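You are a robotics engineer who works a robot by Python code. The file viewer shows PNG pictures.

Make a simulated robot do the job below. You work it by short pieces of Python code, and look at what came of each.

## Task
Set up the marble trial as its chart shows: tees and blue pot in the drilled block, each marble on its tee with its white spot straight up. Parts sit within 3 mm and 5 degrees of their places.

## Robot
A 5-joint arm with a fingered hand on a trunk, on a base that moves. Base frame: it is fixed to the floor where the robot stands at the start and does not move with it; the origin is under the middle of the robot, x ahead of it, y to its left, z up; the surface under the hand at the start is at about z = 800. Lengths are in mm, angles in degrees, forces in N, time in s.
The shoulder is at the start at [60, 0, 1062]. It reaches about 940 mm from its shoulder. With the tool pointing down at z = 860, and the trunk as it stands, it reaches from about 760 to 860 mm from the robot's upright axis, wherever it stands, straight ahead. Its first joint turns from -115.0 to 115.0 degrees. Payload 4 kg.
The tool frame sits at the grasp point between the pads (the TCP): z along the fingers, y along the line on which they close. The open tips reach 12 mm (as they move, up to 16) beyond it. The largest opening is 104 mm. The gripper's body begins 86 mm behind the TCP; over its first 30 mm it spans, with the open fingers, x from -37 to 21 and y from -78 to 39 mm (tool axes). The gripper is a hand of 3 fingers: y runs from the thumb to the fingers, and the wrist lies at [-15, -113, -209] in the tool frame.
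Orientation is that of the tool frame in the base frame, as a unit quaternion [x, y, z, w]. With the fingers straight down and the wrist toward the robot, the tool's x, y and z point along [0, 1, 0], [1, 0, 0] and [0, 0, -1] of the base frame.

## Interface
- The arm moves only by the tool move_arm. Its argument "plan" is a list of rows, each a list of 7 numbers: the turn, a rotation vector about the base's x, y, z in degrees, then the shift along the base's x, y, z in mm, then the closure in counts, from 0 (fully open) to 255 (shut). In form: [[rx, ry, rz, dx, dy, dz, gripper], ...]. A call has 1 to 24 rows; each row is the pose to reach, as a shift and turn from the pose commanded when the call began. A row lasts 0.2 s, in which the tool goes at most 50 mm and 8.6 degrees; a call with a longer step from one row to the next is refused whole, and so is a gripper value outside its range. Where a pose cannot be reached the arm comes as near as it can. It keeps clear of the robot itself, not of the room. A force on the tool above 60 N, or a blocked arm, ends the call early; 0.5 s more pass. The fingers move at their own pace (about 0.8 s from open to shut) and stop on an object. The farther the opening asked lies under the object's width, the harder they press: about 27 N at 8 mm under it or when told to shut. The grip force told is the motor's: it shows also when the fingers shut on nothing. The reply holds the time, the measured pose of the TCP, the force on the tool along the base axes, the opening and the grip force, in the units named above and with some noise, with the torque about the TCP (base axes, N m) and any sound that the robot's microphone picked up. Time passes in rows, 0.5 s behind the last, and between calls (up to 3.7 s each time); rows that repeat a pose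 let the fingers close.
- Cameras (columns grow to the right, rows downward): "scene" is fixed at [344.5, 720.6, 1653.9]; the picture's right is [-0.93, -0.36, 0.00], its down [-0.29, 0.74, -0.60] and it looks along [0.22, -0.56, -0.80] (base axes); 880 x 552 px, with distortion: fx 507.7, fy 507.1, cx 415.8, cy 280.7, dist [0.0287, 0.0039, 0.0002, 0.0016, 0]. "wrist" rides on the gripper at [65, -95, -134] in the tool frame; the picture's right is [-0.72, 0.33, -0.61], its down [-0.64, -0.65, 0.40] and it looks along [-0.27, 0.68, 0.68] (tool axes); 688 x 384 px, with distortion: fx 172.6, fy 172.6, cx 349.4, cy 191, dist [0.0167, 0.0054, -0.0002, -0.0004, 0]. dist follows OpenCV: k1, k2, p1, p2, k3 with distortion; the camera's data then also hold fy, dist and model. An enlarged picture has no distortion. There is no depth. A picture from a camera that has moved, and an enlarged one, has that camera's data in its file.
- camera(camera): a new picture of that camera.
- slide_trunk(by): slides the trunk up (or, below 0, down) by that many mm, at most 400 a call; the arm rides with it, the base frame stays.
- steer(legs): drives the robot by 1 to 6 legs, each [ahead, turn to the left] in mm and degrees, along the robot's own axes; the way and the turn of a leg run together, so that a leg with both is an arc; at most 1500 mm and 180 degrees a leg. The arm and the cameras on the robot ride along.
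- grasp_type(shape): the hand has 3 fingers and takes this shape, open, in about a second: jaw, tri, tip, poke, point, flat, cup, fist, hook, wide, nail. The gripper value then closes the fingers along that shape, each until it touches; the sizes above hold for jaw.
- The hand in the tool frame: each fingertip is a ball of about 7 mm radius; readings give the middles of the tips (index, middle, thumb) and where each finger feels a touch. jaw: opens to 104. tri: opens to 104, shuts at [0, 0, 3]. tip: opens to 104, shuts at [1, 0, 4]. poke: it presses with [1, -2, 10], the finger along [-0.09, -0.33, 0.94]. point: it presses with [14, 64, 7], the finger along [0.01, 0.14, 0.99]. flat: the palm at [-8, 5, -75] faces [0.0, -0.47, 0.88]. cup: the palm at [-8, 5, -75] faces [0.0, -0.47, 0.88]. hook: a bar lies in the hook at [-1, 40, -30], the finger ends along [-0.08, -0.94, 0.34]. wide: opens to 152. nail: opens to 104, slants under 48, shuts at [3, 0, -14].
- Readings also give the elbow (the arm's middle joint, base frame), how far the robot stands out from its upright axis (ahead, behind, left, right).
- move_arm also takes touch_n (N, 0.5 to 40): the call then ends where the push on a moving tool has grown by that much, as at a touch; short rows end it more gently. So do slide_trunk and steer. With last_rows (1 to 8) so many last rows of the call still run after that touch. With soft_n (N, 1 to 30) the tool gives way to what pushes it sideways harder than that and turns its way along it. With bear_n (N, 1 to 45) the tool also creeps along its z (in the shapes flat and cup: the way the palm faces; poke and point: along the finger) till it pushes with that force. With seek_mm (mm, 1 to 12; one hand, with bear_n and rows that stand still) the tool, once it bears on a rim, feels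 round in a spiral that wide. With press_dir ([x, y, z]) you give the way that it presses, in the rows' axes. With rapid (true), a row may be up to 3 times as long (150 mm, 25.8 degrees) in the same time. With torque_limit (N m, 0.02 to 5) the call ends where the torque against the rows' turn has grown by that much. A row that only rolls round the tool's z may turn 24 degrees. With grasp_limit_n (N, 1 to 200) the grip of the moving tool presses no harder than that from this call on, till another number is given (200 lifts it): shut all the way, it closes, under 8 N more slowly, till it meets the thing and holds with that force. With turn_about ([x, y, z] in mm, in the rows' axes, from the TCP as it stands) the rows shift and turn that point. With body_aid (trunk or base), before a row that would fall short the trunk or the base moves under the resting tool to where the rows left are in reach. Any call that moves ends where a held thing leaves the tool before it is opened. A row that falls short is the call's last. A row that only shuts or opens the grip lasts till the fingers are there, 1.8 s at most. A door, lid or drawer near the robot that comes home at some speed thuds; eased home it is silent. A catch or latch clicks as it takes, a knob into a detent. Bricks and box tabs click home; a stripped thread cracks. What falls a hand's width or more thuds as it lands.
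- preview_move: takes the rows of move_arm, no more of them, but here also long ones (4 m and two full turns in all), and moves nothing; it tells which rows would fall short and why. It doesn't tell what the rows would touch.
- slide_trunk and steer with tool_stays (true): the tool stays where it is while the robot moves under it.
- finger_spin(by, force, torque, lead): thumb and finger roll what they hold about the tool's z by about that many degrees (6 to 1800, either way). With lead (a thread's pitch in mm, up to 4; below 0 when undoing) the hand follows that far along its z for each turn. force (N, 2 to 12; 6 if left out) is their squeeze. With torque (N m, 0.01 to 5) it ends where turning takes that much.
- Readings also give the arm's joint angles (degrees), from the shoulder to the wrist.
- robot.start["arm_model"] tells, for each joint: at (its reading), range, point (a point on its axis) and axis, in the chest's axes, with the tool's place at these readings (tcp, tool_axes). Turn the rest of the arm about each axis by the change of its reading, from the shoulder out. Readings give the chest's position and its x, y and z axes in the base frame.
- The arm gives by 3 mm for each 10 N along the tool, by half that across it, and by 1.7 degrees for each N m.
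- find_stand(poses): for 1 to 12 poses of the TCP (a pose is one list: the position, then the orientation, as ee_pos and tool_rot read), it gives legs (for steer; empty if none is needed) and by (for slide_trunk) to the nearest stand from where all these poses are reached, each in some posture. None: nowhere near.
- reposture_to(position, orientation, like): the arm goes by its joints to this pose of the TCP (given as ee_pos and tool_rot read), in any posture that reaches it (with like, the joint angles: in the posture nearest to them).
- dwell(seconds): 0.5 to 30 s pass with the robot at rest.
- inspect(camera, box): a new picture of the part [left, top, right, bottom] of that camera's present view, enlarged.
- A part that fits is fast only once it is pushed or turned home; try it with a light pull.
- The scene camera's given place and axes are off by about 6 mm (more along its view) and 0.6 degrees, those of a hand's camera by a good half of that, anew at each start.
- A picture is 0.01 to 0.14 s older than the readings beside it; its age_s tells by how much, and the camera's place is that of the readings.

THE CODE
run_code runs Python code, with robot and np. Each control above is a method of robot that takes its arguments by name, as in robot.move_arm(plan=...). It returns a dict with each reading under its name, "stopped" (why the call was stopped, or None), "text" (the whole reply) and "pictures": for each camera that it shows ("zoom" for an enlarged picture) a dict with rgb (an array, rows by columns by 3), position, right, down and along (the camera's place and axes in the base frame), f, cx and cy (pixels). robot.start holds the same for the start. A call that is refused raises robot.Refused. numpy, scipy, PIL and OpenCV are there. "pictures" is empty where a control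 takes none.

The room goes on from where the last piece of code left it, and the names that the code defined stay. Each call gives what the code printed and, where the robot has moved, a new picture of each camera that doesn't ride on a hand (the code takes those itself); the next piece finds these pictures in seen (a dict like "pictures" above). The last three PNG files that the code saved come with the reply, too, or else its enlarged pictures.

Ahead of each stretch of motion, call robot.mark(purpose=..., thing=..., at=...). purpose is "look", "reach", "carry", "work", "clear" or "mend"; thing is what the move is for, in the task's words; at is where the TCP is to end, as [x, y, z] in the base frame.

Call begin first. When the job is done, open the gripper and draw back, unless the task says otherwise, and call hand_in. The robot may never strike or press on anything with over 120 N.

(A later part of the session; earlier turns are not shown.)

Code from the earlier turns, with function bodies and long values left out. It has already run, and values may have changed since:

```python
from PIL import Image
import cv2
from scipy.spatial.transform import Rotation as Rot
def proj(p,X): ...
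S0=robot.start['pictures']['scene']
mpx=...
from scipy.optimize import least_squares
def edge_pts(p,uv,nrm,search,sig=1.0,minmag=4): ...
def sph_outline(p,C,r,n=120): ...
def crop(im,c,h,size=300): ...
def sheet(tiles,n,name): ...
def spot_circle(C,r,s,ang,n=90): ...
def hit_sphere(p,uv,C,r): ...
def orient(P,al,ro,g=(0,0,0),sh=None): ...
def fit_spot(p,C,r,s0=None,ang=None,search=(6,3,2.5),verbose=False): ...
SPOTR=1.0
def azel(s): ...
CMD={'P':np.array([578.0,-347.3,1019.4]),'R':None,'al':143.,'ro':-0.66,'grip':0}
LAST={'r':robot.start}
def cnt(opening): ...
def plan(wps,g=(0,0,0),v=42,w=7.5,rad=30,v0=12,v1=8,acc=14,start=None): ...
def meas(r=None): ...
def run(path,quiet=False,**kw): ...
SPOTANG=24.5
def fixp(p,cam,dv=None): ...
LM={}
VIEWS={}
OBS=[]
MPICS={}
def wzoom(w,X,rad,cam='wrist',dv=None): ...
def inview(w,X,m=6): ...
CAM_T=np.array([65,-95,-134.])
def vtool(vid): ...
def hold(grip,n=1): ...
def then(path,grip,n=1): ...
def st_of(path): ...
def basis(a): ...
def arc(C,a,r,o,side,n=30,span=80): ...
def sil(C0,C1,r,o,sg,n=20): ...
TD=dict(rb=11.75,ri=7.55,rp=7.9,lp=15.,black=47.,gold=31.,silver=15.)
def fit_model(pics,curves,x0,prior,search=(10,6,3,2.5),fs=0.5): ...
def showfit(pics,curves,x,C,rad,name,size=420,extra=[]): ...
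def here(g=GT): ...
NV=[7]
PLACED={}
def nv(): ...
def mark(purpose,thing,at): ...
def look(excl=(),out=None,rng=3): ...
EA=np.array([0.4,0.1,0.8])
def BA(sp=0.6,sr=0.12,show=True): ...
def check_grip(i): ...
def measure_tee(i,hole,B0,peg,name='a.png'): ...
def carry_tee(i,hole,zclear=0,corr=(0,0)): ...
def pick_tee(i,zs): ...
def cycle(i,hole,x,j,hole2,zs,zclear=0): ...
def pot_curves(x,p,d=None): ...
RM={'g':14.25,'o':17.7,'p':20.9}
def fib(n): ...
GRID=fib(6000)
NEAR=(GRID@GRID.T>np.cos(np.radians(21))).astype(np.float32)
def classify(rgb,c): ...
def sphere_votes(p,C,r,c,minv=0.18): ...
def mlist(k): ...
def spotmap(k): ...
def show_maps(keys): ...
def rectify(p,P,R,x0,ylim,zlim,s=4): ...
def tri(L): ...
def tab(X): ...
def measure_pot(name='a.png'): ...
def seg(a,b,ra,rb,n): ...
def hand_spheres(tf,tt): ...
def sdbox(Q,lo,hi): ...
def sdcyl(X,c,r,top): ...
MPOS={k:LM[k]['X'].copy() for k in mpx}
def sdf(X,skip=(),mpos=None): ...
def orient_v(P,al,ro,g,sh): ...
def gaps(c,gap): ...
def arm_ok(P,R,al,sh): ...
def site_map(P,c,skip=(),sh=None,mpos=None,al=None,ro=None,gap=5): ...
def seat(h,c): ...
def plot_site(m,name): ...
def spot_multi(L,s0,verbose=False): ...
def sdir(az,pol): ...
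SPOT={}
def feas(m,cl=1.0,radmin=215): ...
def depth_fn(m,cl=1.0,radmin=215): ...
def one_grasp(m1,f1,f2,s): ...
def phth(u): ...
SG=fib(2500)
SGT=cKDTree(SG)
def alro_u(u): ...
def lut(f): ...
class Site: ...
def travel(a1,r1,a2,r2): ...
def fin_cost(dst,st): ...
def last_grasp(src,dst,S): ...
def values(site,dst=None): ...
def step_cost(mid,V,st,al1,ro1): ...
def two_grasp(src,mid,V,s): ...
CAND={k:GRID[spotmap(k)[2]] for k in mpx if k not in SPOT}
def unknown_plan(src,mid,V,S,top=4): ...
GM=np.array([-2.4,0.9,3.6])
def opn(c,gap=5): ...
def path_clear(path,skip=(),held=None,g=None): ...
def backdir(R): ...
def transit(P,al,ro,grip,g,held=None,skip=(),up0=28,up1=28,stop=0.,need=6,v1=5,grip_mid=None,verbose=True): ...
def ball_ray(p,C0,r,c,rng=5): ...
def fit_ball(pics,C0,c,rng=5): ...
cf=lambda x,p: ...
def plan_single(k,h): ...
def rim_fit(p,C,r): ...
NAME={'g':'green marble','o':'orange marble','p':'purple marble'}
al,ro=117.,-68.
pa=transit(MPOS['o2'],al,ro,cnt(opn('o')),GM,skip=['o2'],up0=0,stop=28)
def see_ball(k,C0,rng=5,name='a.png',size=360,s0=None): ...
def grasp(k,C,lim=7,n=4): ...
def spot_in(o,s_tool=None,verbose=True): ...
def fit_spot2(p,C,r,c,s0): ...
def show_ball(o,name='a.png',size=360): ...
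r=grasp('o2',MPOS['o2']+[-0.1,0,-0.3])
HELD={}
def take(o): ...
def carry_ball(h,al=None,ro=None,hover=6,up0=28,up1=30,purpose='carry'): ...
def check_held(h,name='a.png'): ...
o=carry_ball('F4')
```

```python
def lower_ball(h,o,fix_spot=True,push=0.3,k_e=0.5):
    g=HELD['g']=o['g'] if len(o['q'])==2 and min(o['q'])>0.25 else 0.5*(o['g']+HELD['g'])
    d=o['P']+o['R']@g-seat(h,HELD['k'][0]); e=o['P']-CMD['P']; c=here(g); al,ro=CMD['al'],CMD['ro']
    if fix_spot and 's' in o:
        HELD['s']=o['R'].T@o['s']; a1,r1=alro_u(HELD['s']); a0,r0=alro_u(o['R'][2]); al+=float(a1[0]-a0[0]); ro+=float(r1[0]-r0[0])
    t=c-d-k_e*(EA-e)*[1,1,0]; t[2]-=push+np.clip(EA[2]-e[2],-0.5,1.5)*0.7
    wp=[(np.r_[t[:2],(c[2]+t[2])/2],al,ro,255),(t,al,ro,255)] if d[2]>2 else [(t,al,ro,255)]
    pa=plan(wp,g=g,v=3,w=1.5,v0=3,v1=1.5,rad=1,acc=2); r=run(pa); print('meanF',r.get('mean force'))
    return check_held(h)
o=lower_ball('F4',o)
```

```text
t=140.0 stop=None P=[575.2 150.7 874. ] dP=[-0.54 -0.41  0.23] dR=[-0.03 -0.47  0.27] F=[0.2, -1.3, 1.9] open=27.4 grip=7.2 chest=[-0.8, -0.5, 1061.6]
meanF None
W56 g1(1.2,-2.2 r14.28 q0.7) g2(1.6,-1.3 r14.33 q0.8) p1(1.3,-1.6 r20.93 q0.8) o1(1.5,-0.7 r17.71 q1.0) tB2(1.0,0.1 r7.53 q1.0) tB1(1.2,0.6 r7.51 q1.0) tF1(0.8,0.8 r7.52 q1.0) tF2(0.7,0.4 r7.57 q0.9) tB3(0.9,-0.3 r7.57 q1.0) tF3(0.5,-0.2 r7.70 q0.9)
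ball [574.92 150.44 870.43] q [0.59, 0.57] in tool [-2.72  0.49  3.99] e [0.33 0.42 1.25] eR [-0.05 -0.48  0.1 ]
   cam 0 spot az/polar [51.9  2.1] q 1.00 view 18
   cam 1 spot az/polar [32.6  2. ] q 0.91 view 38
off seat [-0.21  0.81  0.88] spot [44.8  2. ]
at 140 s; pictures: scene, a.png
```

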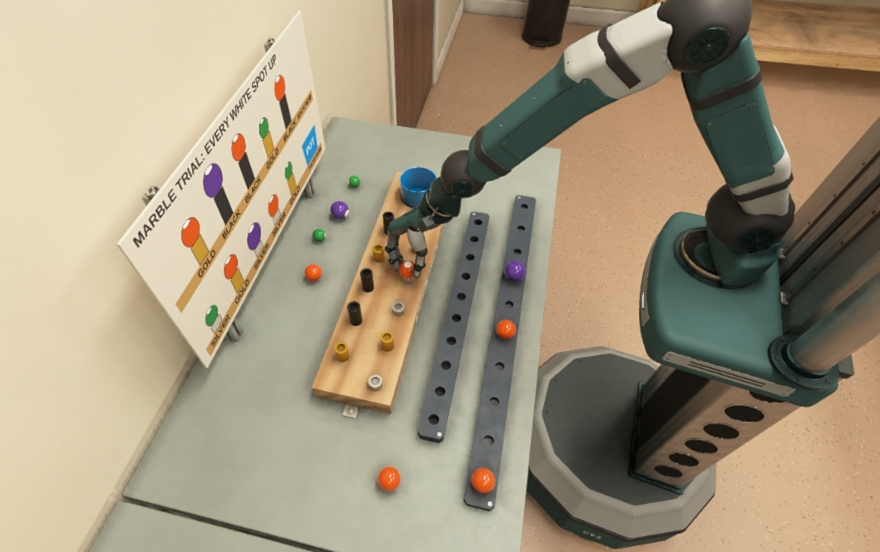

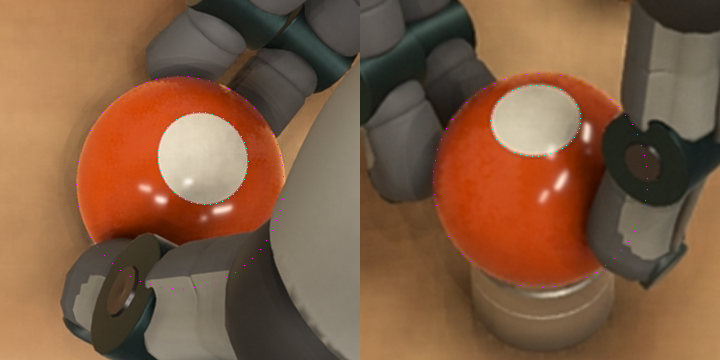

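```python
DONE={}
def release_ball(h,back=30,gap=5):
    k=HELD['k']; c=k[0]; MPOS[k]=seat(h,c); go=cnt(opn(c,gap)); p0=here(GM); tgt=p0+backdir(CMD['R'])*back
    mark('clear',NAME[c],tgt); pa=hold(go,3 if back else 2)
    if back: pa+=plan([(tgt,CMD['al'],CMD['ro'],go)],g=GM,v=16,v0=4,v1=10,acc=6,start=st_of(pa))
    print('clear',np.round(path_clear(pa,[k]),1)); run(pa)
    o=see_ball(k,seat(h,c),rng=3,name=None); s=spot_in(o,None if HELD['s'] is None else o['R'].T@CMD['R']@HELD['s']); show_ball(o)
    print('RESULT',k,h,'off seat',o['C']-seat(h,c),'spot',None if s is None else azel(s)); 
    if s is not None: SPOT[k]=s
    return o
o=release_ball('F4')
```

```text
clear [ 8.9  8.9  8.9 11.1 17.9 23.2]
t=142.3 stop=None P=[580.4 146.4 901.9] dP=[-1.73  1.12 -0.6 ] dR=[-0.04  0.05  0.02] F=[0.5, 0.5, -0.7] open=41.7 grip=0.0 chest=[-0.6, -0.3, 1061.5]
W57 g1(-0.3,1.1 r14.28 q0.7) g2(-0.5,0.8 r14.29 q0.9) p1(-0.4,0.9 r20.82 q0.9) o1(-0.5,0.8 r17.62 q1.0) tB2(-0.7,0.6 r7.50 q1.0) tB1(-0.6,0.7 r7.49 q1.0) tF1(-0.7,0.7 r7.50 q1.0) tF2(-0.6,0.5 r7.57 q0.9) tB3(-0.8,0.6 r7.59 q1.0) tF3(-0.5,0.4 r7.72 q0.8)
ball [574.61 150.22 870.33] q [0.63, 0.45] in tool [-7.84  0.57 31.34] e [-0.56  0.47 -0.93] eR [-0.03  0.04 -0.08]
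   cam 0 spot az/polar [27.8  2.5] q 0.96 view 14
   cam 1 spot az/polar [19.7  2.8] q 0.93 view 38
RESULT o2 F4 off seat [-0.51  0.58  0.79] spot [24.3  2.6]
at 142 s; pictures: scene, a.png
```

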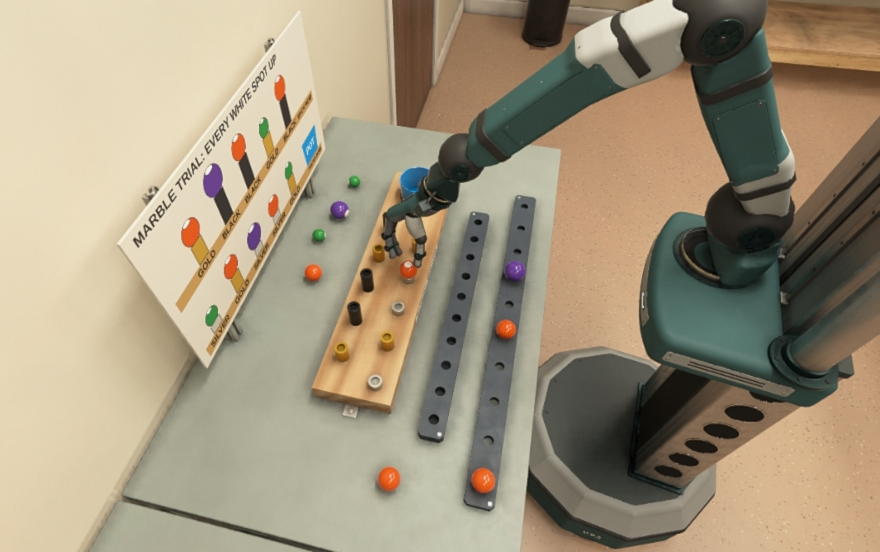

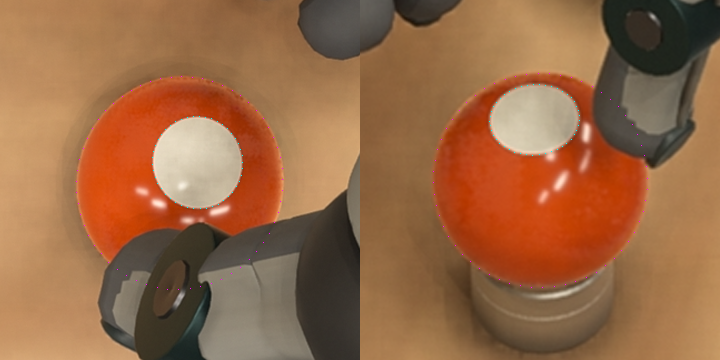

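```python
DONE['F4']='o2'; LM['tF4']['gone']=True
def seat(h,c): T=LM['t'+h]['X']; return T+[0,0,np.sqrt(RM[c]**2-7.5**2)+0.7]
MPOS['o2']=o['C']
show_maps(['g3','p2','o1','o3'])
tiles=[]
for vid,p,C,r,q in MPICS['g3'][-5:]:
    t=crop(np.asarray(p['rgb']).astype(np.uint8),proj(p,C)[0],np.ptp(proj(p,sph_outline(p,C,r*1.3)),axis=0).max()/2,240); cv2.putText(t,vid,(3,15),0,0.5,(255,255,255),1); tiles.append(t)
sheet(tiles,5,'b.png')
CAND['g3']=GRID[spotmap('g3')[2]]
def mksite(P,k,**kw): return Site(site_map(P,k[0],skip=[k],sh=kw.pop('sh',None)),**kw)
k='g3'; src=mksite(MPOS[k],k); SS={h:mksite(seat(h,'g'),k) for h in ('F5','B4','B5')}
for mid,dst in (('F5','F5'),('B4','B4'),('B5','B4'),('B5','F5')):
    V=values(SS[mid],SS[dst]); print(mid,dst,[(round(c),round(float(p),2),phth(src.u[a]).tolist()) for c,p,a in unknown_plan(src,SS[mid],V,CAND[k],4)])
```

```text
g3 views 7 cand 1434 [-49.2 142.1] polar range [ 90. 179.]
p2 views 6 cand 2335 [-91.4 153.4] polar range [ 75. 179.]
o1 views 32 cand 1333 [ -4.  132.9] polar range [ 66. 179.]
o3 views 8 cand 1884 [-84.2 169.4] polar range [ 95. 179.]
F5 F5 [(837, 0.3, [58.0, 10.0]), (839, 0.3, [60.0, 11.0]), (848, 0.28, [54.0, 11.0]), (874, 0.23, [54.0, 6.0])]
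B4 B4 [(835, 0.3, [58.0, 10.0]), (837, 0.3, [60.0, 11.0]), (846, 0.28, [54.0, 11.0]), (862, 0.25, [54.0, 6.0])]
B5 B4 [(785, 0.42, [60.0, 11.0]), (786, 0.41, [58.0, 10.0]), (801, 0.38, [54.0, 11.0]), (817, 0.35, [54.0, 6.0])]
B5 F5 [(796, 0.39, [60.0, 11.0]), (800, 0.38, [58.0, 10.0]), (821, 0.33, [54.0, 11.0]), (830, 0.32, [54.0, 6.0])]
at 142 s; pictures: a.png, b.png
```

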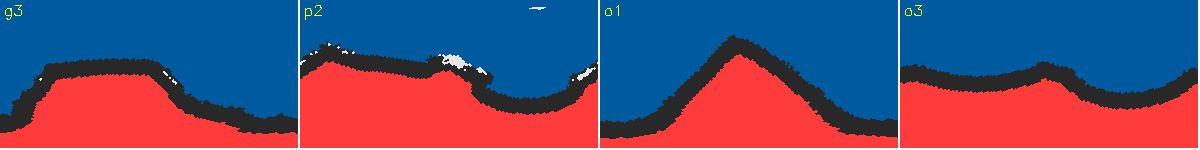

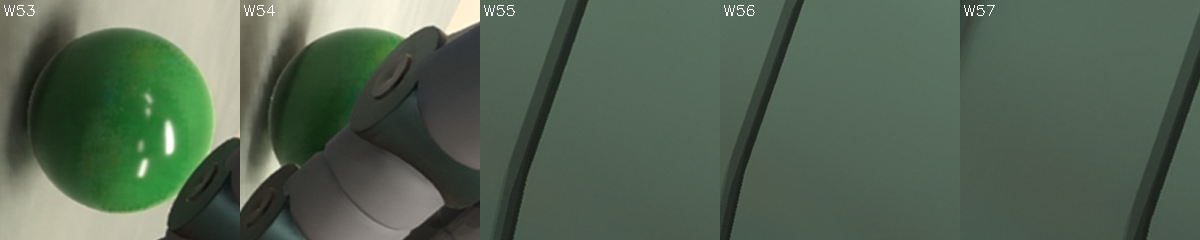

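```python
_a,_p=np.meshgrid(np.radians(np.arange(-180,181,2.)),np.radians(np.arange(0,181,1.5)),indexing='ij')
SGL=SGT.query(np.c_[(np.sin(_p)*np.cos(_a)).ravel(),(np.sin(_p)*np.sin(_a)).ravel(),np.cos(_p).ravel()])[1].reshape(_a.shape)
def sidx(s): return SGL[np.round((np.degrees(np.arctan2(s[...,1],s[...,0]))+180)/2).astype(int),np.round(np.degrees(np.arccos(np.clip(s[...,2],-1,1)))/1.5).astype(int)]
NB7=SGT.query(SG,k=7)[1]
def blur(c): return 0.5*c+0.5*np.minimum(c[NB7].max(1),c+350)
def put_costs(mid,V,st,al1,ro1):
    j=sidx(np.einsum('nij,kj->kni',mid.R,np.atleast_2d(st)))
    tr=0 if al1 is None else 0.5*travel(np.reshape(al1,(-1,1)),np.reshape(ro1,(-1,1)),mid.al,mid.ro)
    return V['c'][j]+300+mid.pen+tr+0.5*travel(mid.al,mid.ro,V['al'][j],V['ro'][j])
def Wfun(mid,V,dst):
    c=put_costs(mid,V,SG,None,None); i=c.argmin(1); c=c[np.arange(len(i)),i]; al,ro=mid.al[i].copy(),mid.ro[i].copy()
    f=fin_cost(dst,SG); a2,r2=alro_u(SG); m=f<c; c[m]=f[m]; al[m]=a2[m]; ro[m]=r2[m]; return dict(c=c,al=al,ro=ro,fin=m)
def pick_costs(src,W,S):
    j=sidx(np.einsum('nji,kj->kni',src.R,np.atleast_2d(S))); return W['c'][j]+src.pen+0.5*travel(src.al,src.ro,W['al'][j],W['ro'][j])
def solve(mid,dst,n=3):
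    V=dict(c=np.full(len(SG),1e4),al=np.full(len(SG),143.),ro=np.zeros(len(SG)))
    for it in range(n):
        W=Wfun(mid,V,dst); c=pick_costs(mid,W,SG); i=c.argmin(1); V=dict(c=blur(c[np.arange(len(i)),i]),al=mid.al[i],ro=mid.ro[i])
    return V,Wfun(mid,V,dst)
BEL={k:spotmap(k)[0]>0 for k in mpx}     # directions (marble's own frame) seen to be plain
ORI={k:np.eye(3) for k in mpx}
def particles(k,n=250):
    if k in SPOT: return SPOT[k][None]
    S=GRID[(NEAR@BEL[k].astype(np.float32))<=3]
    return S[np.linspace(0,len(S)-1,min(len(S),n)).astype(int)]@ORI[k].T
def update_bel(o):
    k=o['k']; r=RM[k[0]]; G=GRID@ORI[k].T
    for p in o['pics']:
        X=o['C']+G*r; Vv=p['position']-X; Vv/=np.linalg.norm(Vv,axis=1)[:,None]; vis=(Vv*G).sum(1)>0.2
        uv=proj(p,X); H,W=p['rgb'].shape[:2]; vis&=(uv[:,0]>1)&(uv[:,0]<W-2)&(uv[:,1]>1)&(uv[:,1]<H-2)
        b,wh=classify(np.asarray(p['rgb'])[np.clip(np.round(uv[:,1]).astype(int),0,H-1),np.clip(np.round(uv[:,0]).astype(int),0,W-1)],k[0]); BEL[k]=BEL[k]|(b&vis)
    S=GRID[(NEAR@BEL[k].astype(np.float32))<=3]@ORI[k].T
    print('belief',k,len(S),'mean',azel(S.mean(0)) if len(S) else None,'conc %.2f'%np.linalg.norm(S.mean(0)) if len(S) else '')
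def best_pick(src,W,S,frm=None,top=3):
    c=np.minimum(pick_costs(src,W,S),2000).mean(0)
    if frm is not None: c=c+0.5*travel(src.al,src.ro,*frm)
    for i in np.argsort(c)[:top]: print('   pick',src.al[i],src.ro[i],phth(src.u[i]),'cost %.0f d %.0f'%(c[i],src.d[i]))
    i=c.argmin(); return float(src.al[i]),float(src.ro[i]),c[i]
def best_put(mid,V,st,frm,top=3):
    c=np.minimum(put_costs(mid,V,st,[frm[0]],[frm[1]]),2300).mean(0)
    for i in np.argsort(c)[:top]:
        m=(np.atleast_2d(st)@mid.R[i].T).mean(0); print('   put',mid.al[i],mid.ro[i],phth(mid.u[i]),'cost %.0f d %.0f'%(c[i],mid.d[i]),'spot then',azel(m))
    i=c.argmin(); return float(mid.al[i]),float(mid.ro[i]),c[i]
SS={h:mksite(seat(h,'g'),k,step=5) for h in ('F5','B4','B5')}
for mid,dst in (('F5','F5'),('B5','F5'),('B4','B4')):
    V,W=solve(SS[mid],SS[dst]); print(mid,dst); best_pick(src,W,particles('g3'),(143,0))
```

```text
F5 F5
   pick 150.0 6.0 [ 3. -7.] cost 747 d 7
   pick 144.0 6.0 [ 4. -1.] cost 750 d 12
   pick 144.0 -2.0 [-1. -1.] cost 751 d 12
B5 F5
   pick 144.0 -2.0 [-1. -1.] cost 716 d 12
   pick 150.0 6.0 [ 3. -7.] cost 718 d 7
   pick 144.0 6.0 [ 4. -1.] cost 719 d 12
B4 B4
   pick 150.0 6.0 [ 3. -7.] cost 739 d 7
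   pick 144.0 6.0 [ 4. -1.] cost 744 d 12
   pick 144.0 -2.0 [-1. -1.] cost 745 d 12
at 142 s; pictures: none, as the robot has not moved
```

```python
def pick_ball(k,al,ro,up0=0,lim=7,purpose='reach',dz=-0.6):
    c=k[0]; C=MPOS[k]+[-0.2,0,dz]; print('site clear',site_map(MPOS[k],c,skip=[k],al=al,ro=ro)['cl'])
    pa=transit(C,al,ro,cnt(opn(c)),GM,skip=[k],up0=up0,up1=36,v1=3)
    if pa is None: print('NO PATH'); return None
    # fingers must pass clear of the marble itself
    t=(opn(c)+14.5)/2; S=hand_spheres(t,t)[:,:]; own=[round(float((np.linalg.norm(P+S[:,:3]@R.T-MPOS[k],axis=1)-S[:,3]).min()-RM[c]),1) for P,R,_,_,_ in pa[-5:]]; print('own',own)
    mark(purpose,NAME[c],C); return close_on(k,pa,lim)
def close_on(k,pa,lim=7):
    r=run(then(pa,255,4),grasp_limit_n=lim); print('tips',r['fingertips'],'touch',r.get('touch'),'meanF',r.get('mean force')); LM[k]['gone']=True
    o=see_ball(k,None,name=None); s=spot_in(o,o['R'].T@SPOT[k] if k in SPOT else None); show_ball(o)
    if s is not None and o['sq']>0.3: SPOT[k]=s
    else:
        o.pop('s',None)
        if k in SPOT: o['s']=SPOT[k]
        else: update_bel(o)
    take(o); HELD['ori']=o['R'].T@ORI[k]; return o
o=pick_ball('g3',143,0)
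```

```text
site clear [6.49]
transit rows 14 extra 25 score 5.2 clear [17, 21, 24, 37, 18, 11, 13, 21, 49, 61, 56, 32, 14, 6]
own [57.6, 30.0, 13.8, 4.9, 3.7]
t=147.0 stop=None P=[ 575.4 -259.1  817. ] dP=[ 0.82  0.49 -0.49] dR=[-0.04 -0.16  0.02] F=[0.1, -0.1, -0.8] open=22.2 grip=7.0 chest=[-0.6, -0.5, 1061.5]
tips [[6.5, 17.5, 4.2], [-10.7, 19.3, 4.7], [-0.1, -19.1, 2.8]] touch [[4.3, 12.4, 3.7], [-7.7, 13.8, 2.9], [-1.6, -13.7, 2.6]] meanF [0.2, -0.14, -0.02]
W58 
ball [ 573.19 -263.86  813.14] q [0.56, 0.28] in tool [-3.99  2.32  4.06] e [-1.54  0.34 -0.29] eR [-0.06 -0.09 -0.12]
belief g3 1451 mean [-49.4 142.2] conc 0.75
at 147 s; pictures: scene, a.png
```

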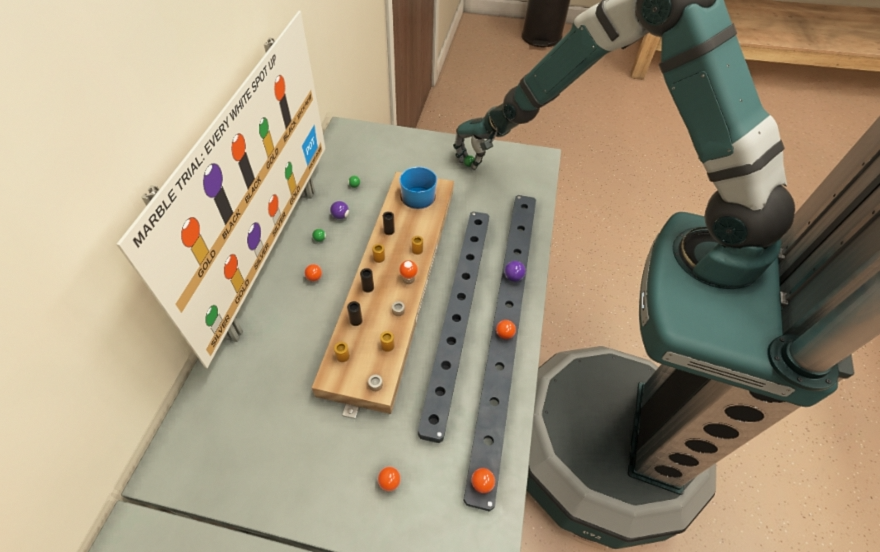

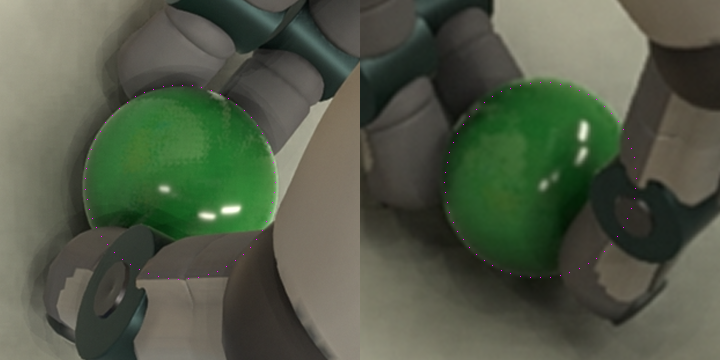

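```python
def held_particles():
    k=HELD['k']
    if HELD['s'] is not None: return HELD['s'][None]
    S=GRID[(NEAR@BEL[k].astype(np.float32))<=3]; S=S[np.linspace(0,len(S)-1,min(len(S),250)).astype(int)]; return S@HELD['ori'].T
SOL={}
for mid,dst in (('F5','F5'),('B5','F5')):
    SOL[mid,dst]=solve(SS[mid],SS[dst]); print(mid,dst); best_put(SS[mid],SOL[mid,dst][0],held_particles(),(143,0),5)
Image.fromarray(crop(o['pics'][0]['rgb'],proj(o['pics'][0],o['C'])[0],90,600)).save('a.png')
```

```text
F5 F5
   put 108.0 -54.0 [-53.  15.] cost 880 d 6 spot then [ 2.5 97. ]
   put 106.0 -54.0 [-54.  17.] cost 882 d 4 spot then [ 2.6 95. ]
   put 108.0 -62.0 [-58.  10.] cost 885 d 4 spot then [ 4.6 96.1]
   put 112.0 -54.0 [-50.  12.] cost 886 d 8 spot then [  2.5 101. ]
   put 116.0 -50.0 [-45.  11.] cost 890 d 9 spot then [  1.3 105.5]
B5 F5
   put 96.0 -66.0 [-70.  15.] cost 809 d 3 spot then [ 1.5 83.8]
   put 96.0 -70.0 [-73.  12.] cost 809 d 3 spot then [ 2.6 83.4]
   put 98.0 -70.0 [-71.  11.] cost 814 d 4 spot then [ 2.6 85.4]
   put 98.0 -66.0 [-69.  14.] cost 816 d 4 spot then [ 1.5 85.8]
   put 98.0 -74.0 [-74.   8.] cost 816 d 4 spot then [ 3.6 85.2]
at 147 s; pictures: a.png
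```

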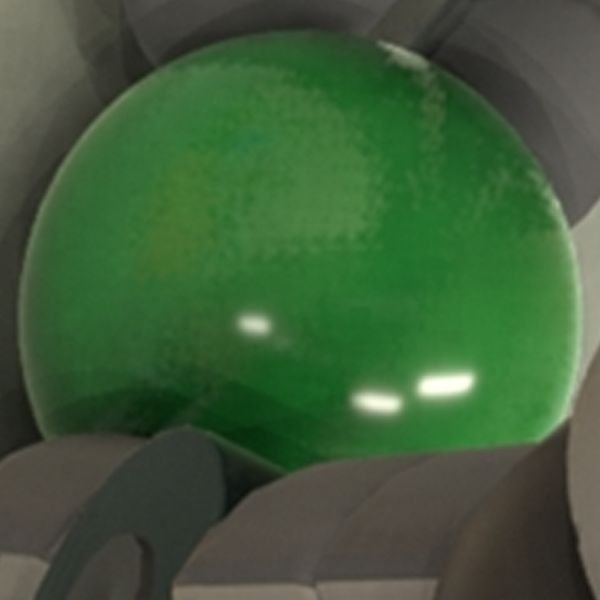

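```python
st=held_particles(); Sx=fixp(S0,'scene')
for mid,dst in (('F5','F5'),('B5','F5')):
    m=SS[mid]; c=np.minimum(put_costs(m,SOL[mid,dst][0],st,[143],[0]),2300); v=Sx['position']-m.m['P']; v/=np.linalg.norm(v)
    print(mid,'with full knowledge',c.min(1).mean(), 'share best on + side',(m.ro[c.argmin(1)]>0).mean(),'2-grasp share',(c.min(1)<650).mean())
    for sg in (1,-1):
        cc=c.mean(0)+1e4*(m.ro*sg<0); i=cc.argmin(); sw=st@m.R[i].T
        print('  ',m.al[i],m.ro[i],phth(m.u[i]),'cost %.0f'%cc[i],'seen by scene %.2f'%((sw@v)>-0.1).mean(),azel(sw.mean(0)),np.percentile(c[:,i],[10,30,50,70,90]).round())
```

```text
F5 with full knowledge 749.577812986476 share best on + side 0.524 2-grasp share 0.14
   154.0 10.0 [  4. -11.] cost 904 seen by scene 0.02 [-24.2 153. ] [ 769.  812.  848.  975. 1107.]
   108.0 -54.0 [-53.  15.] cost 880 seen by scene 0.43 [ 2.5 97. ] [ 725.  784.  832.  975. 1156.]
B5 with full knowledge 713.6090517212541 share best on + side 0.444 2-grasp share 0.22
   132.0 6.0 [ 5. 11.] cost 847 seen by scene 0.06 [-15.4 131.9] [ 745.  782.  823.  862. 1003.]
   96.0 -66.0 [-70.  15.] cost 809 seen by scene 0.46 [ 1.5 83.8] [ 488.  784.  819.  875. 1018.]
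at 147 s; pictures: none, as the robot has not moved
```

```python
def check_held(h,name='a.png'):
    k=HELD['k']; o=see_ball(k,CMD['P']+CMD['R']@HELD['g'],name=None); ORI[k]=o['R']@HELD['ori']; s=spot_in(o,HELD['s'])
    if s is not None and o['sq']<0.25: o.pop('s'); s=None
    show_ball(o,name)
    if s is None and HELD['s'] is None: update_bel(o)
    if s is not None and HELD['s'] is None: HELD['s']=o['R'].T@s
    o['d']=o['C']-seat(h,k[0]); print('off seat',o['d'],'spot',None if s is None else azel(s),'predicted',None if HELD['s'] is None else azel(o['R']@HELD['s'])); return o
HELD['g']=0.5*(HELD['g']+GM)
o=carry_ball('B5',99.,-67.); print(LAST['r']['joint angles'])
```

```text
place at B5 99.0 -67.0 [-69.  12.] clear [2.63] jm [21.28]
transit rows 18 extra 12 score 5.4 clear [5, 21, 43, 71, 77, 63, 46, 34, 27, 25, 24, 24, 24, 25, 31, 27, 13, 5]
t=151.0 stop=None P=[656.2  45.3 903.4] dP=[-0.08  0.52  0.68] dR=[-0.04  0.2   0.02] F=[-0.5, 0.1, -0.2] open=22.2 grip=7.5 chest=[-0.6, -0.4, 1061.5]
tips [[6.5, 17.5, 4.2], [-10.7, 19.3, 4.7], [-0.1, -19.1, 2.8]] touch [[4.3, 13.6, 3.5], [-8.7, 14.2, 3.1], [-1.1, -13.8, 3.5]]
W59 
ball [659.35  43.3  907.08] q [0.54, 0.29] in tool [-3.05  0.43  1.59] e [0.96 0.04 2.07] eR [ 0.07 -0.03  0.03]
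   cam 1 spot az/polar [100.9 107.1] q 0.21 view 63
belief g3 1093 mean [-7.5 97.3] conc 0.79
off seat [-1.54  0.18  8.48] spot None predicted None
[-6.8, 39.2, 0.0, 126.1, 0.0, -66.2, -67.0]
at 151 s; pictures: scene, a.png
```

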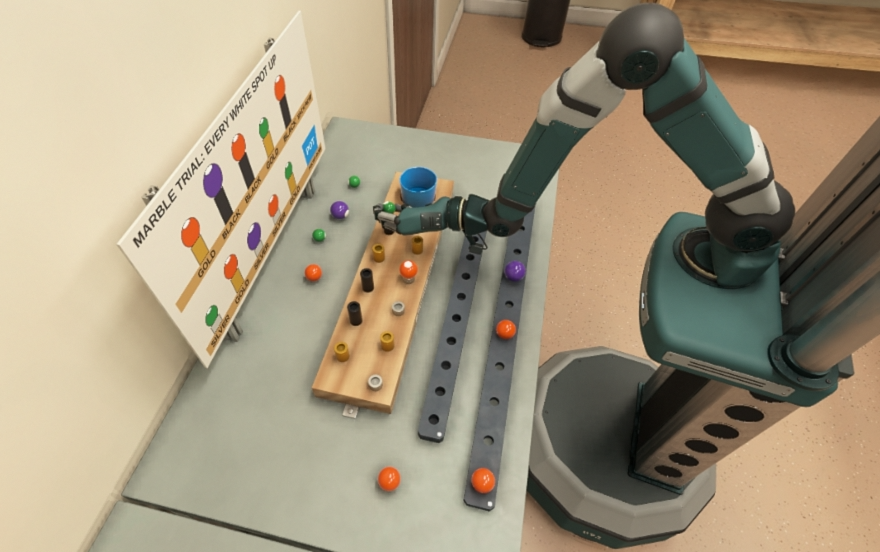

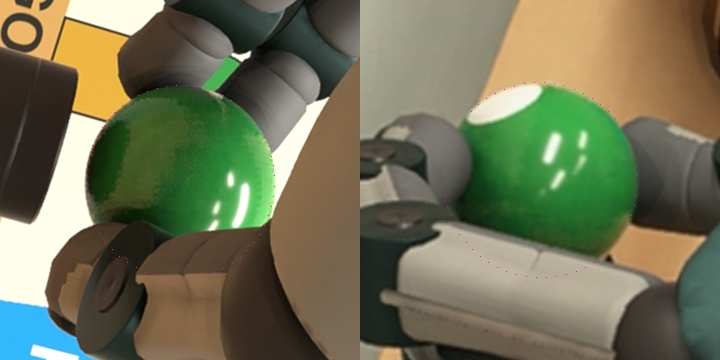

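```python
def spot_in(o,s_tool=None,verbose=True):
    c=o['k'][0]; r=RM[c]; est=[]
    for i,p in enumerate(o['pics']):
        v=p['position']-o['C']; v/=np.linalg.norm(v); starts=[]
        if s_tool is not None: starts.append(o['R']@s_tool)
        b,wh=sphere_votes(p,o['C'],r,c,0.1)
        if b.sum()<100: continue
        sc=NEAR@wh.astype(np.float32)-1.5*(NEAR@b.astype(np.float32))
        if s_tool is not None: sc[GRID@(o['R']@s_tool)<np.cos(np.radians(30))]=-99
        for t in range(8):
            j=sc.argmax()
            if sc[j]<10: break
            starts.append(GRID[j]); sc[GRID@GRID[j]>np.cos(np.radians(18))]=-99
        best=None
        for s0 in starts:
            if s0@v<-0.2: continue
            s,a,q=fit_spot2(p,o['C'],r,c,s0)
            if s_tool is not None and s@(o['R']@s_tool)<np.cos(np.radians(30)): continue
            if best is None or q>best[1]: best=(s,q)
        if best and best[1]>0.2:
            s,q=best; est.append((s,q**3*(max(v@s,0)+.15)**2,q))
            if verbose: print('   cam',i,'spot az/polar',azel(s),'q %.2f view %.0f'%(q,np.degrees(np.arccos(v@s))))
    if not est: return None
    top=max(est,key=lambda e:e[1]); est=[e for e in est if e[0]@top[0]>np.cos(np.radians(10))]
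    m=sum(a*b for a,b,q in est); m/=np.linalg.norm(m); o['s']=m; o['sq']=max(e[2] for e in est); return m
def refine_by_tee(vid,h):
    """when few landmarks show, shift the view so that tee h's outline fits"""
    v=VIEWS[vid]; w=fixp(v['w'],'wrist',v['dv']); T=LM['t'+h]['X']; ht=TD[PLACED[h]]
    if not inview(w,T): return None
    p=wzoom(w,T-[0,0,8],26,dv=v['dv'])
    def cf(x,p):
        o=p['position']; Tt=T+x+[0,0,0.4]; B=Tt-[0,0,min(ht,30)]; a=np.array([0,0,1.]); el=(o[2]-T[2])/np.linalg.norm(o-T)
        cv=[sil(B,Tt-a,12,o,1),sil(B,Tt-a,12,o,-1),arc(Tt-a*.3,a,11.85,o,'far' if el>0 else 'near',30,85)]
        if ht<40: cv.append(arc(Tt-a*(ht-.3),a,11.85,o,'near',30,80))
        return cv
    x,q=fit_model([p],cf,np.zeros(3),np.array([1.2,1.2,1.2])*0.6,search=(12,8,5,3,2.5))
    print('tee outline shift',x,'q %.2f'%q)
    if q>0.35: d=v['dv'][1].copy(); d[:3]-=x; v['dv']=(v['dv'][0],d)
    return p,cf,x
def see_ball(k,C0,rng=5,name='a.png',size=360,h=None):
    c=k[0]; vid,w,dv=look(excl=[k]+(['t'+h] if h else [])); nl=sum(a==vid and LM[b]['t']=='c' for a,b,_ in OBS); tee=None
    if h and nl<2: tee=refine_by_tee(vid,h); dv=VIEWS[vid]['dv']; w=fixp(VIEWS[vid]['w'],'wrist',dv)
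    P,R=vtool(vid); Sx=fixp(S0,'scene')
    if C0 is None: C0=P+R@GM
    elif np.linalg.norm(C0)<50: C0=P+R@C0
    pics=[wzoom(w,C0,RM[c]+10,dv=dv),wzoom(Sx,C0,RM[c]+10,cam='scene')]
    C,q=fit_ball(pics,C0,c,rng)
    print('ball',C,'q',q,'in tool',R.T@(C-P),'e',P-CMD['P'],'eR',np.degrees(Rot.from_matrix(R@CMD['R'].T).as_rotvec()))
    o=dict(C=C,P=P,R=R,pics=pics,g=R.T@(C-P),q=q,k=k,vid=vid,tee=tee)
    if name: show_ball(o,name)
    return o
def show_ball(o,name='a.png',size=300):
    r=RM[o['k'][0]]
    t=showfit(o['pics'],lambda x,p:[sph_outline(p,o['C'],r,60)],None,o['C'],r+12,None,size,extra=[spot_circle(o['C'],r,o['s'],SPOTANG,45)] if 's' in o else [])
    if o.get('tee'): p,cf,x=o['tee']; t+=showfit([p],cf,x,cf(x,p)[2].mean(0)-[0,0,8],26,None,size)
    sheet(t,len(t),name)
def check_held(h,name='a.png'):
    k=HELD['k']; o=see_ball(k,HELD['g'],rng=3,name=None,h=h); ORI[k]=o['R']@HELD['ori']; s=spot_in(o,HELD['s'])
    if s is not None and o['sq']<0.25: o.pop('s'); s=None
    show_ball(o,name)
    if s is None and HELD['s'] is None: update_bel(o)
    if s is not None and HELD['s'] is None: HELD['s']=o['R'].T@s
    o['d']=o['C']-seat(h,k[0]); print('off seat',o['d'],'spot',None if s is None else azel(s),'predicted',None if HELD['s'] is None else azel(o['R']@HELD['s'])); return o
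o=check_held('B5')
if HELD['s'] is not None:
    print('spot in tool',HELD['s'])
    for mid,dst in (('F5','F5'),('B5','F5')): print(mid); best_put(SS[mid],SOL[mid,dst][0],HELD['s'],(CMD['al'],CMD['ro']))
    V=SOL['B5','F5'][0]; print('as is',V['c'][sidx(o['s'])]+300)
```

```text
W60 
tee outline shift [ 2.7  -0.19  1.85] q 0.77
ball [659.27  43.25 906.21] q [0.27, 0.33] in tool [-4.53  1.89  3.49] e [-1.74  0.23  0.22] eR [ 0.07 -0.03  0.03]
   cam 1 spot az/polar [-28.2  34.6] q 0.50 view 75
off seat [-1.62  0.12  7.62] spot [-28.2  34.6] predicted [-28.2  34.6]
spot in tool [-0.94  0.24  0.24]
F5
   put 108.0 -54.0 [-53.  15.] cost 451 d 6 spot then [-32.5  49.5]
   put 106.0 -54.0 [-54.  17.] cost 463 d 4 spot then [-33.7  48. ]
   put 108.0 -50.0 [-50.  18.] cost 488 d 3 spot then [-36.2  52.2]
B5
   put 98.0 -74.0 [-74.   8.] cost 395 d 4 spot then [-18.2  30.2]
   put 96.0 -66.0 [-70.  15.] cost 403 d 3 spot then [-32.2  32.8]
   put 98.0 -70.0 [-71.  11.] cost 403 d 4 spot then [-24.6  32.1]
as is 357.53199274619624
at 151 s; pictures: a.png
```

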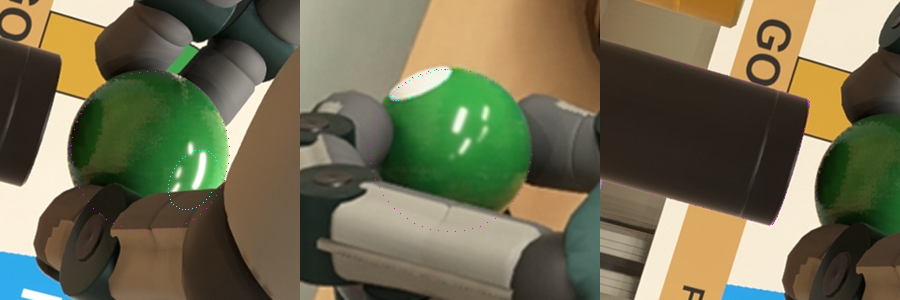

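```python
def refine_by_tee(vid,h):
    v=VIEWS[vid]; w=fixp(v['w'],'wrist',v['dv']); T=LM['t'+h]['X']; ht=TD[PLACED[h]]
    if not inview(w,T): return None
    p=wzoom(w,T-[0,0,8],26,dv=v['dv']); e1,e2,vd=basis(T-p['position']); 
    def cf(x,p):
        o=p['position']; Tt=T+x[0]*e1+x[1]*e2+[0,0,0.4]; B=Tt-[0,0,min(ht,30)]; a=np.array([0,0,1.]); el=(o[2]-T[2])/np.linalg.norm(o-T); rb=11.9+x[2]
        cv=[sil(B,Tt-a,rb,o,1),sil(B,Tt-a,rb,o,-1),arc(Tt-a*.3,a,rb-.15,o,'far' if el>0 else 'near',30,85)]
        if ht<40: cv.append(arc(Tt-a*(ht-.3),a,rb-.15,o,'near',30,80))
        return cv
    x,q=fit_model([p],cf,np.zeros(3),np.array([1.,1.,0.1]),search=(12,8,5,3,2.5)); sft=x[0]*e1+x[1]*e2
    print('tee outline shift',sft,'q %.2f'%q)
    if q>0.35: d=v['dv'][1].copy(); d[:3]-=sft; v['dv']=(v['dv'][0],d)
    return p,cf,x
def lower_ball(h,o,fix_spot=True,push=0.0,k_e=0.3,aim=(0,0)):
    d=o['C']-seat(h,HELD['k'][0])-[aim[0],aim[1],0]; g=HELD['g']=0.5*(o['g']+HELD['g']); e=o['P']-CMD['P']; c=here(g); al,ro=CMD['al'],CMD['ro']
    if 's' in o: HELD['s']=o['R'].T@o['s']
    if fix_spot and 's' in o:
        a1,r1=alro_u(HELD['s']); a0,r0=alro_u(o['R'][2]); al+=float(a1[0]-a0[0]); ro+=float(r1[0]-r0[0])
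    t=c-d-k_e*np.clip(EA-e,-1,1)*[1,1,0]; t[2]-=push+np.clip(EA[2]-e[2],-0.5,1.5)*0.7
    wp=[(np.r_[t[:2],(c[2]+t[2])/2],al,ro,255),(t,al,ro,255)] if d[2]>2 else [(t,al,ro,255)]
    pa=plan(wp,g=g,v=3,w=1.5,v0=3,v1=1.5,rad=1,acc=2); r=run(pa)
    return check_held(h)
o=check_held('B5')
o=lower_ball('B5',o,fix_spot=False)
```

```text
W61 
tee outline shift [-0.11  0.01  1.62] q 0.77
ball [659.51  43.17 905.56] q [0.53, 0.14] in tool [-3.19  0.38  1.65] e [1.07 0.03 0.45] eR [ 0.07 -0.03  0.03]
   cam 1 spot az/polar [-30.2  36.2] q 0.46 view 77
off seat [-1.38  0.04  6.97] spot [-30.2  36.2] predicted [-28.2  34.6]
t=151.9 stop=None P=[657.9  44.  895.8] dP=[ 0.04 -0.72  0.29] dR=[-0.04  0.2   0.04] F=[0.3, -1.3, 0.7] open=22.2 grip=7.4 chest=[-0.5, -0.4, 1061.5]
W62 
tee outline shift [-0.04  1.09  1.16] q 0.77
ball [660.66  43.43 898.6 ] q [0.3, 0.39] in tool [-3.65  0.45  1.66] e [0.51 0.47 0.28] eR [0.1  0.15 0.02]
   cam 1 spot az/polar [-28.   34.8] q 0.50 view 75
off seat [-0.22  0.3   0.  ] spot [-28.   34.8] predicted [-30.1  36.3]
at 152 s; pictures: scene, a.png
```

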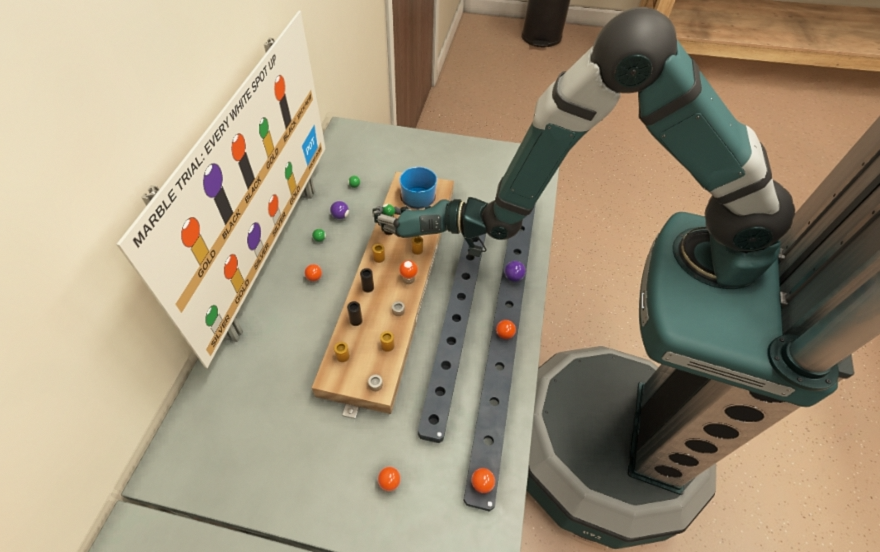

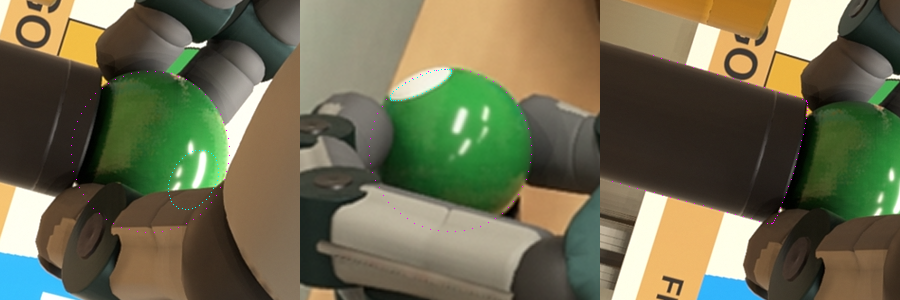

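```python
def open_ball(h,gap=6):
    k=HELD['k']; c=k[0]; MPOS[k]=seat(h,c); sw=None if HELD['s'] is None else vtool('W%d'%NV[0])[1]@HELD['s']
    mark('clear',NAME[c],CMD['P']); run(hold(cnt(opn(c,gap)),1))
    o=see_ball(k,seat(h,c),rng=3,name=None,h=h); s=spot_in(o,None if sw is None else o['R'].T@sw)
    if s is not None and o['sq']<0.25: o.pop('s'); s=None
    show_ball(o,'b.png'); SPOT.pop(k,None)
    if s is not None: SPOT[k]=s
    elif sw is not None: SPOT[k]=sw
    else: update_bel(o)
    print('open',k,h,'off seat',o['C']-seat(h,c),'spot',None if s is None else azel(s),'predicted',None if sw is None else azel(sw)); return o
def u_of(ph,th): ph,th=np.radians([ph,th]); return np.array([np.sin(ph)*np.cos(th),np.sin(th),-np.cos(ph)*np.cos(th)])
def pt(u): return np.degrees([np.arctan2(u[0],-u[2]),np.arcsin(u[1])])
def swing(k,al,ro,gap=6,dz=-0.4):
    c=k[0]; C=MPOS[k]+[-0.2,0,dz]; c0=here(GM); a=pt(CMD['R'][2]); b=pt(orient(C,al,ro,GM)[0][2]); best=None; go=cnt(opn(c,gap)); t_=(opn(c,gap)+14.5)/2; S=hand_spheres(t_,t_)
    for back,bend in ((4,0),(10,0),(4,8),(10,8),(18,0),(18,10),(28,0),(28,12),(40,0),(40,15)):
        wp=[]
        for t in np.linspace(0,1,9)[1:]:
            q=a+(b-a)*t+[0,bend*np.sin(np.pi*t)]; A_,R_=[float(v[0]) for v in alro_u(u_of(*q))]; R=orient(C,A_,R_,GM)[0]
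            wp.append((c0+(C-c0)*t+backdir(R)*back*min(1,1.6*np.sin(np.pi*t)),A_,R_,go))
        pa=plan(wp,g=GM,rad=20,v0=10,v1=5,acc=12); cl=path_clear(pa,[k])
        own=np.array([(np.linalg.norm(P+S[:,:3]@R.T-MPOS[k],axis=1)-S[:,3]).min()-RM[c] for P,R,_,_,_ in pa])
        n=len(pa); req=np.minimum(np.minimum(np.arange(n),np.arange(n)[::-1])*1.2,3.5); sc=min((cl-req).min(),own.min()-2.5)
        if best is None or sc>best[0]: best=(sc,pa,cl,own,back,bend)
        if sc>=0: break
    print('swing rows',len(best[1]),'back,bend',best[4:],'score %.1f'%best[0],np.round(best[2]).astype(int).tolist(),'own %.1f'%best[3].min())
    return best[1] if best[0]>-1 else None
def regrasp(k,al,ro,purpose='reach'):
    pa=swing(k,al,ro)
    if pa is None: print('NO SWING'); return None
    mark(purpose,NAME[k[0]],MPOS[k]); return close_on(k,pa)
def plan_last(k,src,dst,top=3):
    s=SPOT[k]; st=np.einsum('nji,j->ni',src.R,s); al,ro=alro_u(st)
    c=fin_cost(dst,st)+src.pen+0.5*travel(src.al,src.ro,al,ro)+0.5*travel(src.al,src.ro,CMD['al'],CMD['ro'])
    for i in np.argsort(c)[:top]: print('   grip',src.al[i],src.ro[i],phth(src.u[i]),'d %.0f'%src.d[i],'-> place',phth(st[i]),'d %.0f'%dst.f(st[i]),'cost %.0f'%c[i])
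    i=c.argmin(); return float(src.al[i]),float(src.ro[i]),c[i]
o=open_ball('B5')
for h in ('F5','B4'): print(h); res=plan_last('g3',SS['B5'],SS[h])
al,ro,c_=plan_last('g3',SS['B5'],SS['F5'],0); pa=swing('g3',al,ro)
```

```text
t=152.9 stop=None P=[657.6  44.  895.6] dP=[-0.26 -0.72  0.09] dR=[-0.04  0.2   0.04] F=[0.3, 0.6, -0.7] open=36.9 grip=0.1 chest=[-0.6, -0.4, 1061.5]
W63 
tee outline shift [-0.04  1.04  1.08] q 0.77
ball [660.96  43.13 898.4 ] q [0.45, 0.53] in tool [-3.87  0.46  2.31] e [0.23 0.55 0.12] eR [0.09 0.19 0.02]
   cam 1 spot az/polar [-25.6  34.4] q 0.50 view 74
open g3 B5 off seat [ 0.08  0.01 -0.19] spot [-25.6  34.4] predicted [-30.1  36.3]
F5
   grip 162.0 -14.0 [ -5. -19.] d 4 -> place [-27.   7.] d 14 cost 88
   grip 158.0 -22.0 [ -8. -16.] d 5 -> place [-34.   8.] d 12 cost 94
   grip 162.0 -2.0 [ -1. -19.] d 5 -> place [-18.  11.] d 13 cost 95
B4
   grip 162.0 -14.0 [ -5. -19.] d 4 -> place [-27.   7.] d 14 cost 88
   grip 158.0 -22.0 [ -8. -16.] d 5 -> place [-34.   8.] d 12 cost 94
   grip 162.0 -2.0 [ -1. -19.] d 5 -> place [-18.  11.] d 13 cost 95
swing rows 15 back,bend (4, 0) score 1.9 [6, 7, 8, 10, 10, 10, 9, 9, 9, 8, 8, 7, 6, 6, 6] own 4.4
at 153 s; pictures: scene, b.png
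```

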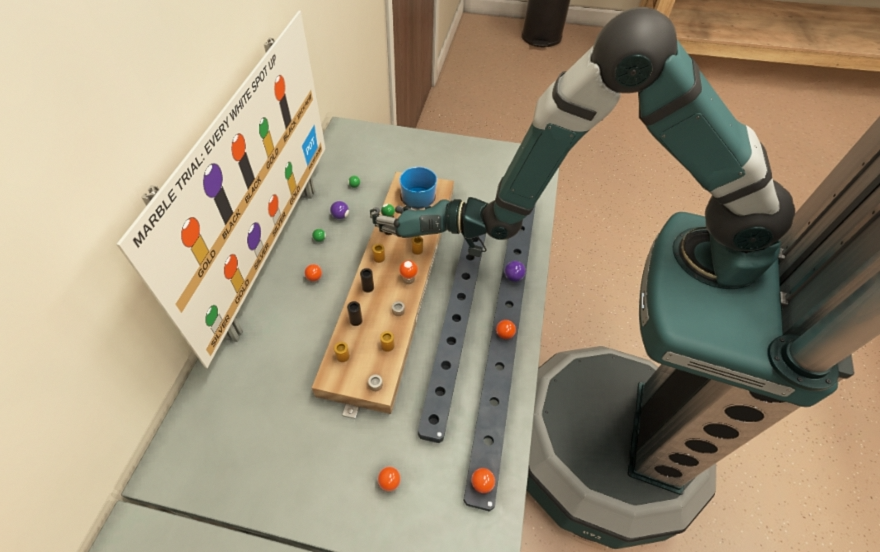

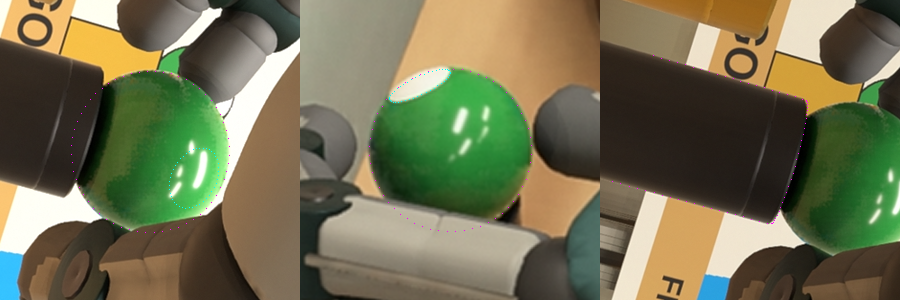

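```python
def vis_tool(st,cam_dir,c):
    """quality (0..1) with which the spot at st (tool frame) is seen from direction/point cam_dir (tool frame, relative to the ball)"""
    S=hand_spheres(*gaps(c,0))[:-4]; ctr=S[:,:3]-GM; rad=S[:,3]-np.where(S[:,3]>20,5,2); r=RM[c]
    X=spot_circle(np.zeros(3),r,st,SPOTANG,16); D=cam_dir-X; Ln=np.linalg.norm(D,axis=1); D/=Ln[:,None]
    face=(D*X).sum(1)/r; rel=ctr[None]-X[:,None]; t=np.clip((rel*D[:,None]).sum(-1),0,Ln[:,None])
    occ=(np.linalg.norm(rel-D[:,None]*t[...,None],axis=-1)<rad).any(1)
    return float((np.clip((face-0.15)/0.35,0,1)*~occ).mean())
def vis_final(st,P,c):
    al,ro=[float(v[0]) for v in alro_u(st)]; R=orient(P,al,ro,GM)[0]
    return vis_tool(st,CAM_T-GM,c),vis_tool(st,R.T@(fixp(S0,'scene')['position']-P),c)
for th in (20,10,0,-10,-20):
    print(th,' '.join('%3d:%.1f/%.1f'%(ph,*vis_final(u_of(ph,th),seat('F5','g'),'g')) for ph in range(-70,71,14)))
def plan_last(k,src,dst,top=3,frm=True):
    s=SPOT[k]; st=np.einsum('nji,j->ni',src.R,s); al,ro=alro_u(st)
    c=fin_cost(dst,st)+src.pen+0.5*travel(src.al,src.ro,al,ro)+(0.5*travel(src.al,src.ro,CMD['al'],CMD['ro']) if frm else 0); vv={}
    for i in np.nonzero(c<3000)[0]: vv[i]=vis_final(st[i],dst.m['P'],k[0]); c[i]+=np.clip(0.8-max(vv[i]),0,1)*250
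    for i in np.argsort(c)[:top]: print('   grip',src.al[i],src.ro[i],phth(src.u[i]),'d %.0f'%src.d[i],'-> place',phth(st[i]),'d %.0f'%dst.f(st[i]),'cost %.0f'%c[i],'vis',np.round(vv.get(i,0),1))
    i=c.argmin(); return float(src.al[i]),float(src.ro[i]),c[i]
for h in ('F5','B4'): print(h); res=plan_last('g3',SS['B5'],SS[h])
```

```text
20 -70:0.0/0.9 -56:0.1/0.3 -42:0.2/0.0 -28:0.4/0.0 -14:0.5/0.9   0:0.6/0.9  14:0.7/0.9  28:0.7/0.9  42:0.6/0.9  56:0.6/0.9  70:0.5/0.9
10 -70:0.0/0.9 -56:0.1/0.9 -42:0.3/0.0 -28:0.5/0.0 -14:0.6/0.9   0:0.8/0.9  14:0.9/0.9  28:0.9/0.9  42:0.8/0.9  56:0.7/0.9  70:0.6/0.9
0 -70:0.0/0.9 -56:0.2/0.9 -42:0.4/0.0 -28:0.6/0.0 -14:0.7/0.9   0:0.9/0.9  14:1.0/0.9  28:1.0/0.9  42:1.0/0.9  56:0.9/0.9  70:0.7/0.9
-10 -70:0.1/0.9 -56:0.3/0.9 -42:0.4/0.0 -28:0.6/0.0 -14:0.9/0.9   0:1.0/0.9  14:1.0/0.9  28:1.0/0.9  42:1.0/0.9  56:1.0/0.9  70:0.8/0.9
-20 -70:0.1/0.9 -56:0.3/0.9 -42:0.4/0.4 -28:0.5/0.0 -14:0.9/0.9   0:1.0/0.9  14:1.0/0.9  28:1.0/0.9  42:1.0/0.9  56:1.0/0.9  70:0.9/0.9
F5
   grip 162.0 -2.0 [ -1. -19.] d 5 -> place [-18.  11.] d 13 cost 95 vis [0.6 0.8]
   grip 158.0 -2.0 [ -1. -15.] d 8 -> place [-18.  15.] d 9 cost 111 vis [0.5 0.9]
   grip 162.0 6.0 [  2. -19.] d 4 -> place [-11.  13.] d 11 cost 119 vis [0.6 0.9]
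B4
   grip 144.0 -42.0 [-23.  -8.] d 5 -> place [-54.   8.] d 10 cost 107 vis [0.2 0.9]
   grip 162.0 -2.0 [ -1. -19.] d 5 -> place [-18.  11.] d 13 cost 109 vis [0.6 0.7]
   grip 162.0 6.0 [  2. -19.] d 4 -> place [-11.  13.] d 11 cost 119 vis [0.6 0.9]
at 153 s; pictures: none, as the robot has not moved
```

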